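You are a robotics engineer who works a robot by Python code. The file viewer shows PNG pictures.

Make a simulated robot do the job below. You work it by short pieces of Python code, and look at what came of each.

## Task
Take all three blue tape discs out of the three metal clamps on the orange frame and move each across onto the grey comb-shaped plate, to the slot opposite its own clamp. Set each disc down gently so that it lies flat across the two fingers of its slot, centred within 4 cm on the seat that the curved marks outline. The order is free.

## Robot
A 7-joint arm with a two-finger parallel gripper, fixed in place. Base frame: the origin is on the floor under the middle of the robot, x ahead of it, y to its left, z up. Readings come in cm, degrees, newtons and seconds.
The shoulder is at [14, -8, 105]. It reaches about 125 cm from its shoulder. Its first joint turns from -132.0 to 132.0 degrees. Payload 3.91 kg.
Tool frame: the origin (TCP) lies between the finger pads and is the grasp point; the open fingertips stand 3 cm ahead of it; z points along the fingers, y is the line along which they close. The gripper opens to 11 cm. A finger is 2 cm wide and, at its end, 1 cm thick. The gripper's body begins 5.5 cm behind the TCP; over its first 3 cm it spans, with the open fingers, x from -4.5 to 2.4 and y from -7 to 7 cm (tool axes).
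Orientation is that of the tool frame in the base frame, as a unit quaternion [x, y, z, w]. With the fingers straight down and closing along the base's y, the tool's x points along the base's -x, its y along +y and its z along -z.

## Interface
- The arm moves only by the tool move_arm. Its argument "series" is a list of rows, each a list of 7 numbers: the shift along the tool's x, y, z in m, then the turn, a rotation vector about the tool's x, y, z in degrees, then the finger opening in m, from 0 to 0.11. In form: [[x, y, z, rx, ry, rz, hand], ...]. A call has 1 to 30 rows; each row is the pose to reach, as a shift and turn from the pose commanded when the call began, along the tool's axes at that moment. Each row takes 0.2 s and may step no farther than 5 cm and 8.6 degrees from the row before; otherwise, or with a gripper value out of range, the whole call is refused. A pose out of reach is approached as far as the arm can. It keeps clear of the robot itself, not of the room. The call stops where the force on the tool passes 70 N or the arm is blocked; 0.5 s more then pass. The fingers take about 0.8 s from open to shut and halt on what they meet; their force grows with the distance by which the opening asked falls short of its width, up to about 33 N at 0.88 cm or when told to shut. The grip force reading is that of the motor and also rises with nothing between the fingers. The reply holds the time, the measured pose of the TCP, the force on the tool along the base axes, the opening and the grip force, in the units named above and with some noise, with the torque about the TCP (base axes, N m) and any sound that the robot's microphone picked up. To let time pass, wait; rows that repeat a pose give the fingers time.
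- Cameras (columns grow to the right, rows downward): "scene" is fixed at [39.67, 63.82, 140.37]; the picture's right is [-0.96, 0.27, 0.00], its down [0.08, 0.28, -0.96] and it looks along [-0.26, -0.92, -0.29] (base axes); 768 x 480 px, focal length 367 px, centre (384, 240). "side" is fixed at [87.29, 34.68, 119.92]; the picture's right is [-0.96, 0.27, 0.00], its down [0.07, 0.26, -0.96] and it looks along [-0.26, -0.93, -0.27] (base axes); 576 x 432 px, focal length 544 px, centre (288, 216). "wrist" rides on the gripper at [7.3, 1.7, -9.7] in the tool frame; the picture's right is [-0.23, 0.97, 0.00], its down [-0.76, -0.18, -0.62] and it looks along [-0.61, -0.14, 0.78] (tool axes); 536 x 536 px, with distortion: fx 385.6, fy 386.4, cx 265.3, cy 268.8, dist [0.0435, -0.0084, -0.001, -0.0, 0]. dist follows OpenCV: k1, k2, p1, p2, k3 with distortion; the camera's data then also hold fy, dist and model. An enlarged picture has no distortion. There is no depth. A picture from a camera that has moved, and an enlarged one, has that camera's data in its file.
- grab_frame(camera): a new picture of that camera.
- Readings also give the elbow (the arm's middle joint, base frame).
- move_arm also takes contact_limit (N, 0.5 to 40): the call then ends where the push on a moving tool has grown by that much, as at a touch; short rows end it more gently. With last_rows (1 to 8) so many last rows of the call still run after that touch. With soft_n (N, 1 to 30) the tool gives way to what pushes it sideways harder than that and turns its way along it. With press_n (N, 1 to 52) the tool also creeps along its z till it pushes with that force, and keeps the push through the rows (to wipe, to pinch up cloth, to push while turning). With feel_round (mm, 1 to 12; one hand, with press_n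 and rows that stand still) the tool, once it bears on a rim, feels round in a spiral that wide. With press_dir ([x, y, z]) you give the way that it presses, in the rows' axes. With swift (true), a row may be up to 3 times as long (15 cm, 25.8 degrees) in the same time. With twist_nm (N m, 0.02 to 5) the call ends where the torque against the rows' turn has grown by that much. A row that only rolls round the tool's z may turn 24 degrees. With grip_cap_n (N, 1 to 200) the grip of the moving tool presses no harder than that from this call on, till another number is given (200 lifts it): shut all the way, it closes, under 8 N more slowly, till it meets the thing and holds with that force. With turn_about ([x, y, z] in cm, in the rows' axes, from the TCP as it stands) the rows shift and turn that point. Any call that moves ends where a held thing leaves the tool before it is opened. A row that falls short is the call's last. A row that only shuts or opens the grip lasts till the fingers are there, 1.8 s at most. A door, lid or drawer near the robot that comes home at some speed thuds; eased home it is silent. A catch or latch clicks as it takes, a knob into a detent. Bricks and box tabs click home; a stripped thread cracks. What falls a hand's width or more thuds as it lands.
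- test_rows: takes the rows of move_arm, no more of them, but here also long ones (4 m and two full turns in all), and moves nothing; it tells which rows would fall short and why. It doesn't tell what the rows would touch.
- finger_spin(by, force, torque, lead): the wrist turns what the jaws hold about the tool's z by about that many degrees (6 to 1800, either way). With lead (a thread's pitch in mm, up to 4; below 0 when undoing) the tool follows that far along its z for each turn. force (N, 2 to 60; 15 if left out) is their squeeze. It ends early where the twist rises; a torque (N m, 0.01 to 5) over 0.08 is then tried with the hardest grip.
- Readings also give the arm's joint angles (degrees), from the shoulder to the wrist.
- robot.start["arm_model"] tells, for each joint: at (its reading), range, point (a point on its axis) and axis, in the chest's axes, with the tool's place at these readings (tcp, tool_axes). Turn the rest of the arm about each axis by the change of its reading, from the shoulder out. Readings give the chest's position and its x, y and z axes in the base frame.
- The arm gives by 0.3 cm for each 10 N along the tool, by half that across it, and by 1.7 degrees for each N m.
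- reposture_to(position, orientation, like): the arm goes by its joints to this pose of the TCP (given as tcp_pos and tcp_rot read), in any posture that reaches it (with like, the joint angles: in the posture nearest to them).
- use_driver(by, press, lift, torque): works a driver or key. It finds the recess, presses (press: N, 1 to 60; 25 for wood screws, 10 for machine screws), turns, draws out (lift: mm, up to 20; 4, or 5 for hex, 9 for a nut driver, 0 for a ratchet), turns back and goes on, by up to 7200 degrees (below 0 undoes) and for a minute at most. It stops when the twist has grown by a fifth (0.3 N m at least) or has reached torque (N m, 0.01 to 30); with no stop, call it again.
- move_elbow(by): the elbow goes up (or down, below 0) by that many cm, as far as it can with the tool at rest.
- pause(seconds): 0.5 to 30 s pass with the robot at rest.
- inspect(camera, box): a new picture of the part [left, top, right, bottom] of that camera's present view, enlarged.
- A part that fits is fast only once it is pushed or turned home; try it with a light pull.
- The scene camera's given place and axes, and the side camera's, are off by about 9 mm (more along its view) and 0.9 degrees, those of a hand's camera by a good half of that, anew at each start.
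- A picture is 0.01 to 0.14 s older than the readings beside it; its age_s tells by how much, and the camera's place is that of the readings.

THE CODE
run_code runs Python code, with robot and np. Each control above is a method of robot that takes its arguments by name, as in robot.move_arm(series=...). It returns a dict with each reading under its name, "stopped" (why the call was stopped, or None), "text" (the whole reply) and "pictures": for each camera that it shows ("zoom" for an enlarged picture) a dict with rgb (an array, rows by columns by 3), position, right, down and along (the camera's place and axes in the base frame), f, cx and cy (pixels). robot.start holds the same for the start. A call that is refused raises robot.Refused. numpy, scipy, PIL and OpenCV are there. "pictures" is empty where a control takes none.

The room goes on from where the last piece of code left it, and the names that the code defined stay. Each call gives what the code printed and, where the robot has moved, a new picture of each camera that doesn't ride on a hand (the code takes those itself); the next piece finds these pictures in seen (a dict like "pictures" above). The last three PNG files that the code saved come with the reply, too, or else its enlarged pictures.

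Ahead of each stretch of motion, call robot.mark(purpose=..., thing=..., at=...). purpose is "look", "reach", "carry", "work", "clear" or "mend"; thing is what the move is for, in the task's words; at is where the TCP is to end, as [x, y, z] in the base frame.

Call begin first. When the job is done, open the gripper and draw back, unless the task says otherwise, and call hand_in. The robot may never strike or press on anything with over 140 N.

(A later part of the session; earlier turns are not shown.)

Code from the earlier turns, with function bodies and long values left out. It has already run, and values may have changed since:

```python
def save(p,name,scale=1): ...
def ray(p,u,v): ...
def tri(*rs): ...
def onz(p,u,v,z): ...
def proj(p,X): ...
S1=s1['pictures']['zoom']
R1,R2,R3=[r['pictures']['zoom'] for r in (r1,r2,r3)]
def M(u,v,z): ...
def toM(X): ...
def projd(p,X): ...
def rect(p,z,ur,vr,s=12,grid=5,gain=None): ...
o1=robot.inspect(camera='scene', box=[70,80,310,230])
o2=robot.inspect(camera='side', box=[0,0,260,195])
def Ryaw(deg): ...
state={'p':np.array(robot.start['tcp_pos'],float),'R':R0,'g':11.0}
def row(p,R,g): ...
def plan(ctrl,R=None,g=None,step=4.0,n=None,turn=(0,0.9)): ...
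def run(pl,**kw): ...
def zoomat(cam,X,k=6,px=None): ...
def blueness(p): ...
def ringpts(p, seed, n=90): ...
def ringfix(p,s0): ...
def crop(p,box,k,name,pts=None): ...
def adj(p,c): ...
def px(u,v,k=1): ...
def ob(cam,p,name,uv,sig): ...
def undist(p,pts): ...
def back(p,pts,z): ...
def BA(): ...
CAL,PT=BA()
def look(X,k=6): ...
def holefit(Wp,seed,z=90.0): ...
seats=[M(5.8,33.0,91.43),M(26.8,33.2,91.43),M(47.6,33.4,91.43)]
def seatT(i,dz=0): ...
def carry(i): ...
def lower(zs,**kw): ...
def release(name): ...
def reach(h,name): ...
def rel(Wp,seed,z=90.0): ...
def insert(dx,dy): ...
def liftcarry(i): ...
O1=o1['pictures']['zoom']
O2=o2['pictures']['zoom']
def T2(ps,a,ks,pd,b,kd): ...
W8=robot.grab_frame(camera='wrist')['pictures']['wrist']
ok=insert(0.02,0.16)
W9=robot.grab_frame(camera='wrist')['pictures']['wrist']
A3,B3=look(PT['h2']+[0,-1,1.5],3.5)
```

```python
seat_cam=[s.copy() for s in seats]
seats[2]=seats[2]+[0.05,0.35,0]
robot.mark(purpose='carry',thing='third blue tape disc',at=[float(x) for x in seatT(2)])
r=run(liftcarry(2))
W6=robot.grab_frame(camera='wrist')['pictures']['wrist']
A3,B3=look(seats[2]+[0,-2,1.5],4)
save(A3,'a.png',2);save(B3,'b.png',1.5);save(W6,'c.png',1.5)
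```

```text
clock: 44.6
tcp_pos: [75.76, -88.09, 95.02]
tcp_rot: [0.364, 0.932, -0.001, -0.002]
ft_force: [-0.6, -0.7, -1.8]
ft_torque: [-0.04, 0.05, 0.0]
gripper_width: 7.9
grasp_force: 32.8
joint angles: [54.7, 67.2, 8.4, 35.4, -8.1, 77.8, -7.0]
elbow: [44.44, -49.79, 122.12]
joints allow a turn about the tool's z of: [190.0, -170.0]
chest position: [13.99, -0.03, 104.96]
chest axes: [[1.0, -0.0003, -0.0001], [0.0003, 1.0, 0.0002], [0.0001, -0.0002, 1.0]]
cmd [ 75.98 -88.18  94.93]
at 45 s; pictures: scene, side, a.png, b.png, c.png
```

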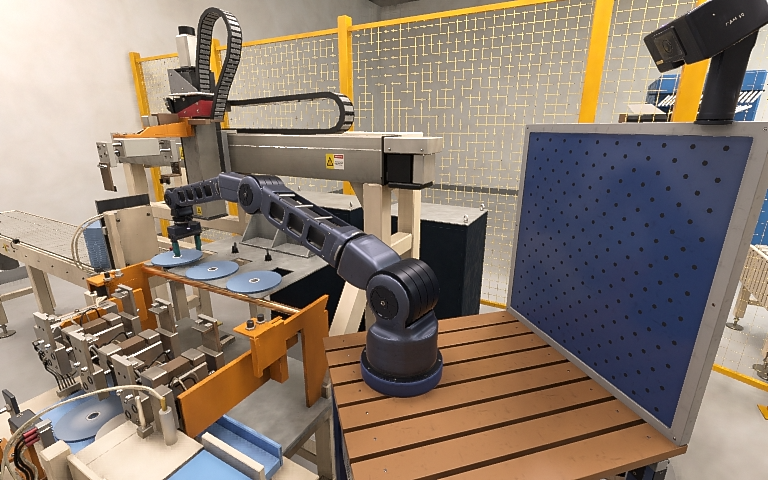

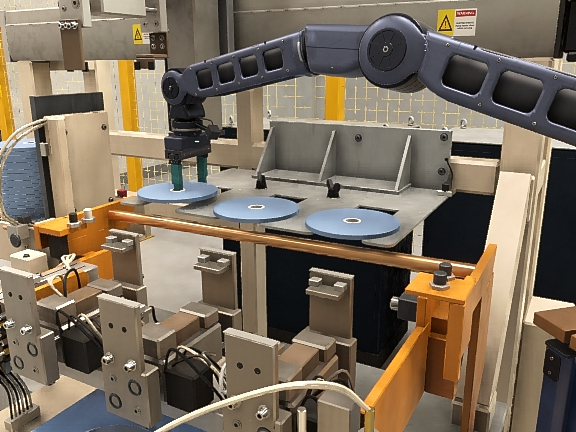

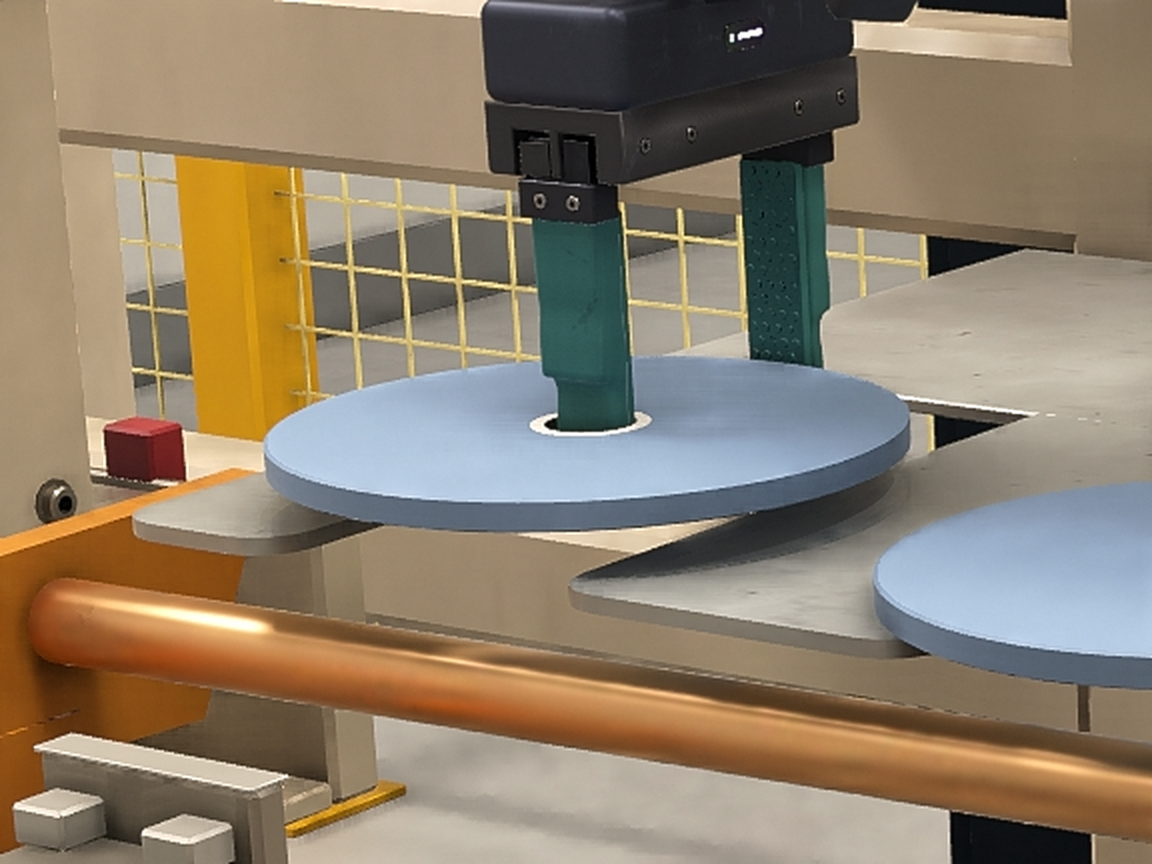

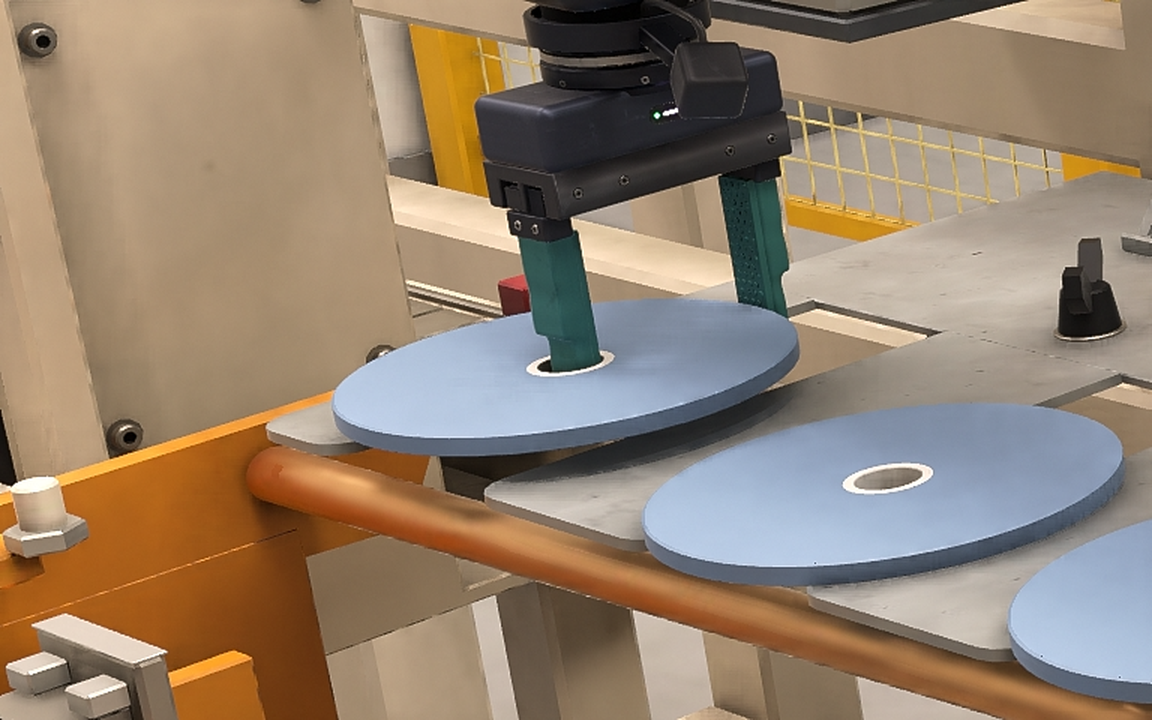

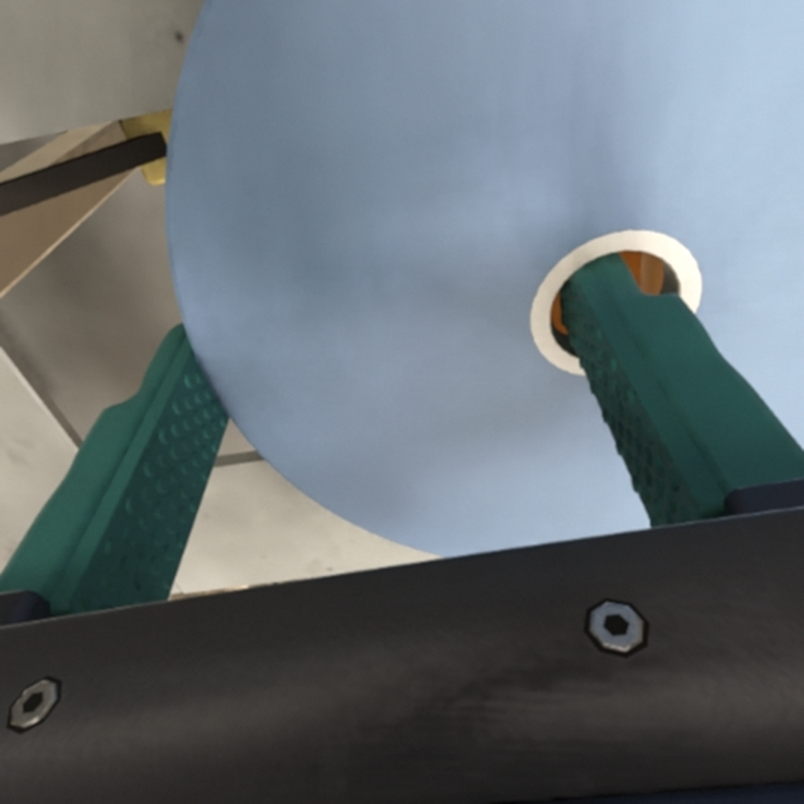

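```python
print(T2(B3,(570,363),1.5,A3,(590,423),2))
r=lower([94.55,94.2,94.0,93.85,93.75,93.65,93.55,93.45],contact_limit=3)
state['p'][:2]=seatT(2)[:2]
A3,B3=look(seats[2]+[0,-1,1.0],5)
save(A3,'a.png',2)
```

```text
(array([47.5 , 33.42, 93.67]), [0.02, 0.02])
clock: 46.6
tcp_pos: [76.04, -88.06, 93.73]
tcp_rot: [0.364, 0.932, -0.001, -0.001]
ft_force: [0.3, 0.5, -1.2]
ft_torque: [-0.11, 0.05, 0.05]
gripper_width: 7.9
grasp_force: 32.7
joint angles: [54.6, 67.8, 8.3, 35.5, -8.0, 77.0, -7.0]
elbow: [44.38, -49.91, 121.59]
joints allow a turn about the tool's z of: [190.0, -170.0]
chest position: [13.99, -0.03, 104.96]
chest axes: [[1.0, -0.0003, -0.0001], [0.0003, 1.0, 0.0002], [0.0001, -0.0002, 1.0]]
stopped in row 8: the force on the tool changed by as much as was asked; the commanded pose now lies on the row's line, as far along as the tool got
cmd [ 76.04 -88.06  93.73]
at 47 s; pictures: scene, side, a.png
```

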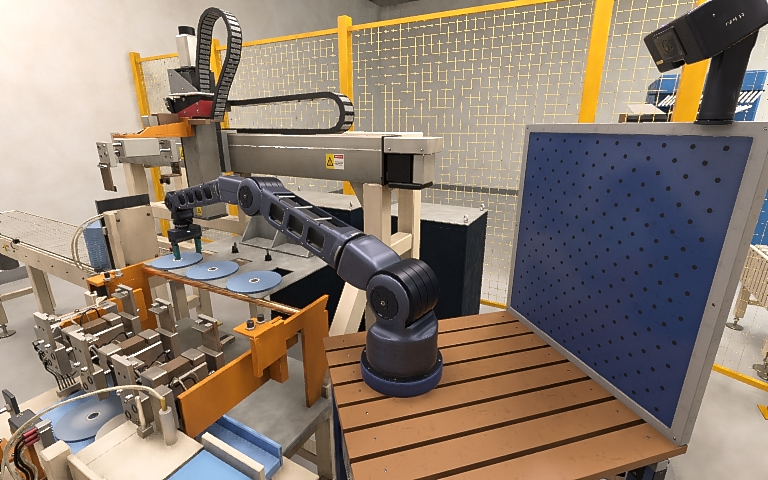

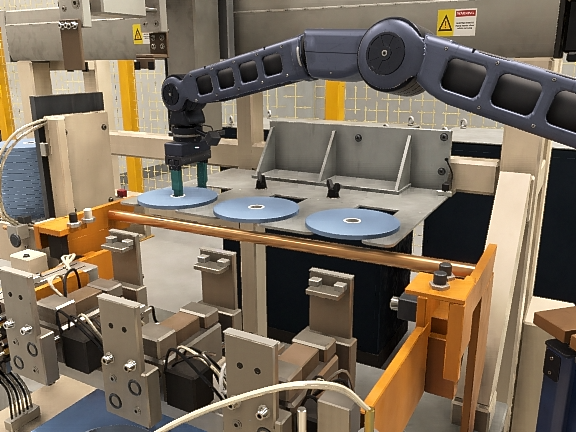

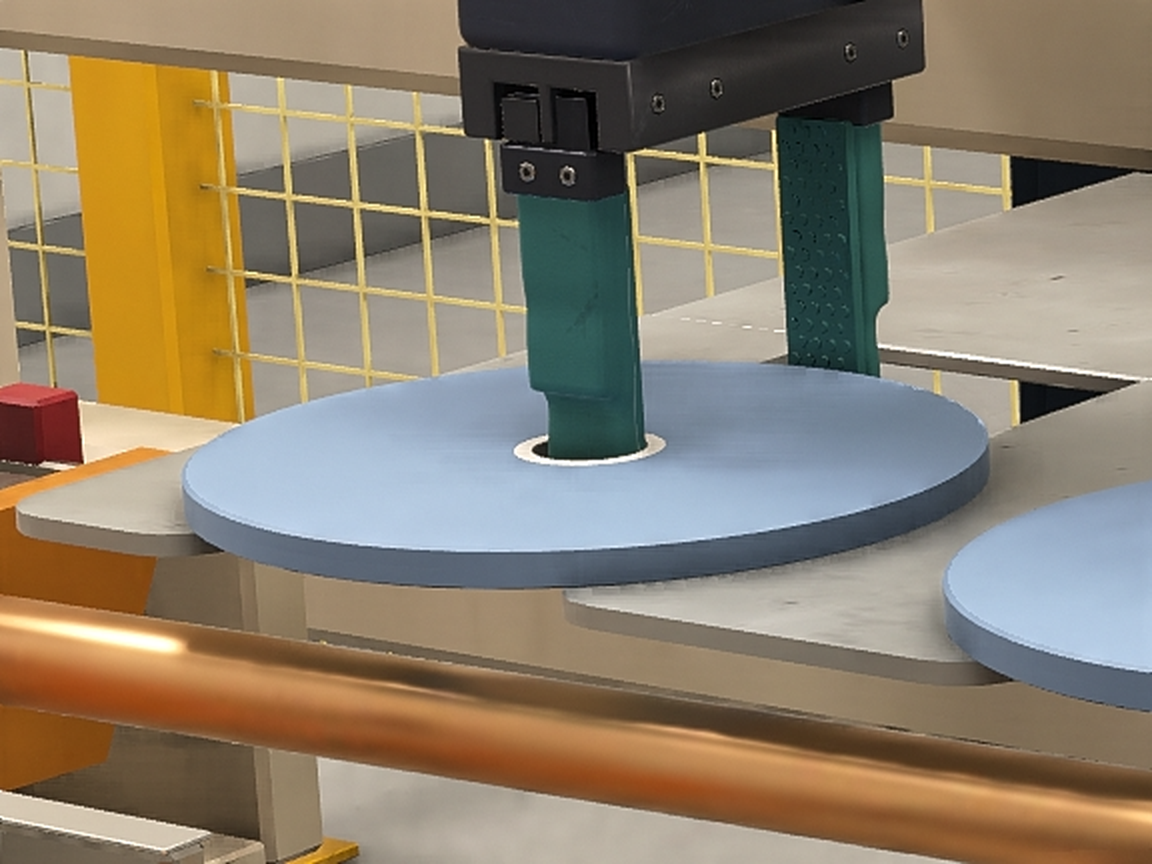

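```python
end=M(32,22,111)
robot.mark(purpose='clear',thing='third blue tape disc',at=[float(x) for x in end])
r=run([(state['p'].copy(),state['R'],8.6)])
if r['gripper_width']>8.25:
    s=dict(state);a=s['p']
    up=[(a+[0,0,dz],s['R'],s['g']) for dz in (0.3,1.0,1.8,2.6,3.3)]
    state['p']=a+[0,0,3.2];c=plan([a+[0,0,9],end],g=11,turn=(0.2,0.9));state.update(s)
    r=run(up+c[1:])
for i in range(3):
    A,B=look(seat_cam[i]+[0,0,0.9]);Ac,Bc=adj(A,CAL['side']),adj(B,CAL['scene'])
    try:
        ea=ringfix(A,proj(Ac,seat_cam[i]+[0,0,.9]));eb=ringfix(B,proj(Bc,seat_cam[i]+[0,0,.9]))
        X,e=tri(ray(Ac,*ea[0]),ray(Bc,*eb[0]));print(i,toM(X),toM(seat_cam[i]),e)
    except Exception as ex: print(i,ex)
F1=robot.inspect(camera='scene', box=[130,190,370,340])['pictures']['zoom'];F2=robot.inspect(camera='side', box=[110,130,470,290])['pictures']['zoom']
save(F1,'a.png',1.5);save(F2,'b.png',2);rect(adj(F1,CAL['scene']),92.35,(-10,62),(15,55),15).save('c.png')
```

```text
clock: 47.4
tcp_pos: [76.04, -88.08, 93.69]
tcp_rot: [0.369, 0.929, -0.001, -0.001]
ft_force: [-0.5, 1.1, 0.3]
mean force: [0.06, 0.15, -0.59]
ft_torque: [0.0, 0.01, 0.01]
gripper_width: 8.58
grasp_force: 0.1
joint angles: [54.6, 67.9, 8.2, 35.5, -8.0, 77.0, -6.5]
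elbow: [44.38, -49.91, 121.59]
joints allow a turn about the tool's z of: [190.0, -170.0]
chest position: [13.99, -0.03, 104.96]
chest axes: [[1.0, -0.0003, -0.0001], [0.0003, 1.0, 0.0001], [0.0001, -0.0001, 1.0]]
cmd [ 75.98 -88.18  93.73]
clock: 50.6
tcp_pos: [75.93, -66.06, 111.22]
tcp_rot: [0.368, 0.93, 0.0, 0.002]
ft_force: [-1.0, 0.0, -0.1]
ft_torque: [-0.02, 0.0, -0.01]
gripper_width: 10.94
grasp_force: 0.0
joint angles: [48.9, 38.0, 9.7, 73.0, -6.4, 69.4, 4.3]
elbow: [38.49, -35.2, 144.76]
joints allow a turn about the tool's z of: [200.0, -200.0]
chest position: [13.99, -0.03, 104.96]
chest axes: [[1.0, -0.0003, -0.0001], [0.0003, 1.0, 0.0001], [0.0001, -0.0001, 1.0]]
cmd [ 76.09 -66.01 111.  ]
0 [ 5.82 32.97 92.37] [ 5.8  33.   91.43] [0.01, 0.01]
1 [26.85 33.09 92.39] [26.8  33.2  91.43] [0.01, 0.01]
2 [47.59 33.24 92.38] [47.6  33.4  91.43] [0.01, 0.01]
at 51 s; pictures: scene, side, a.png, b.png, c.png
```

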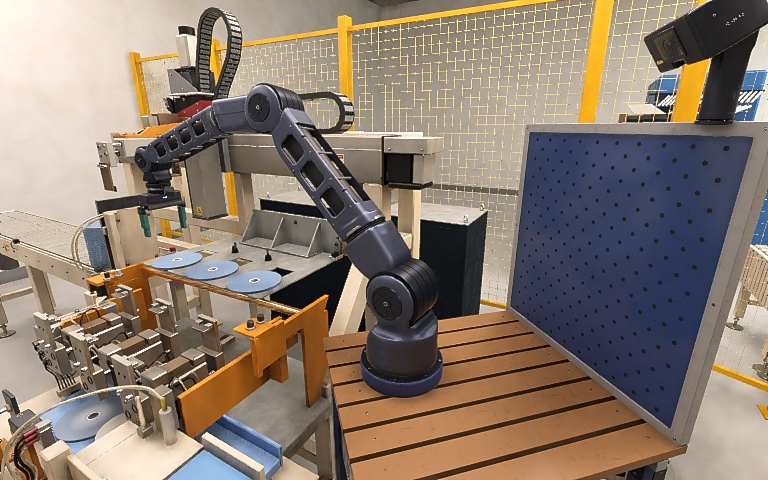

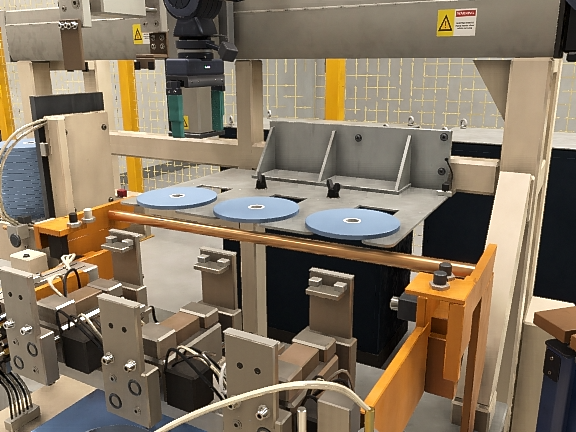

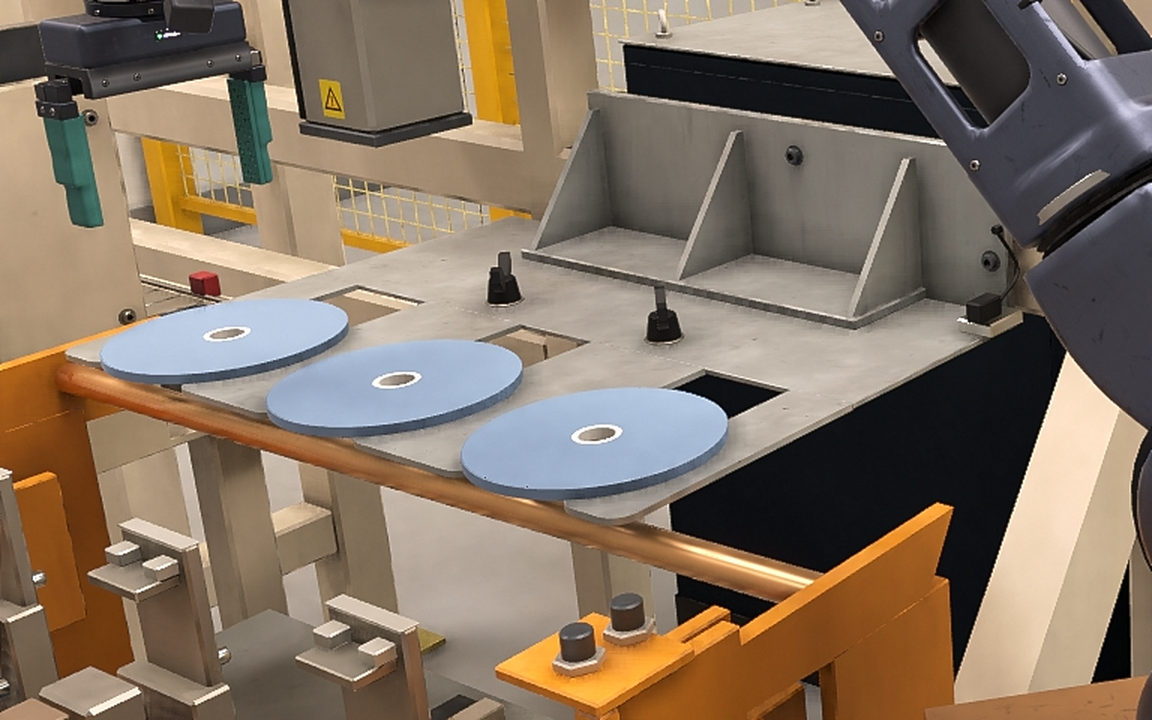

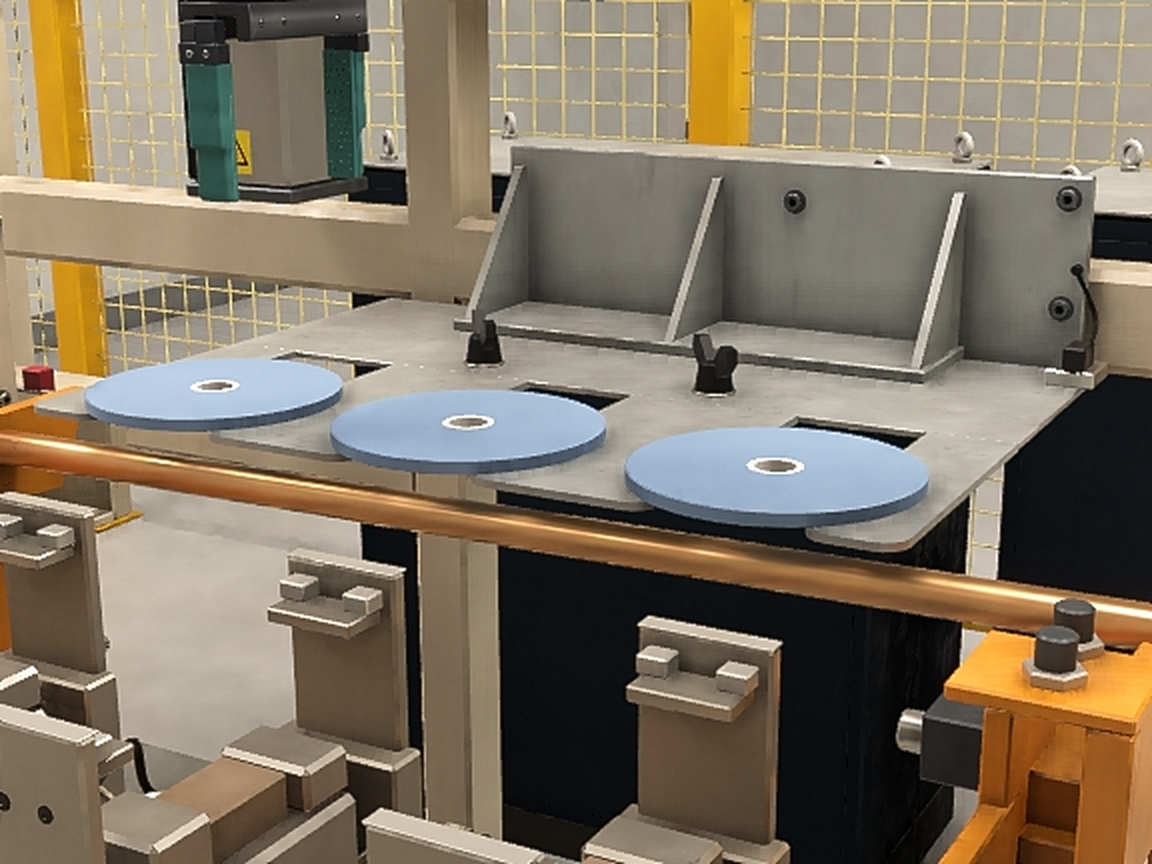

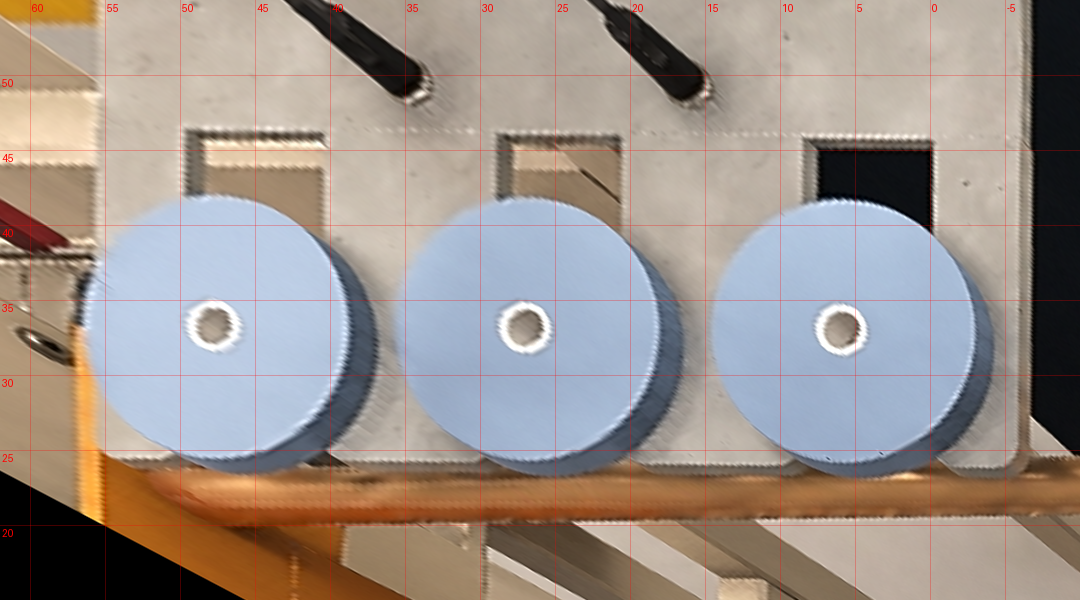

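Request:
hand_in()

```text
Handed in.
```

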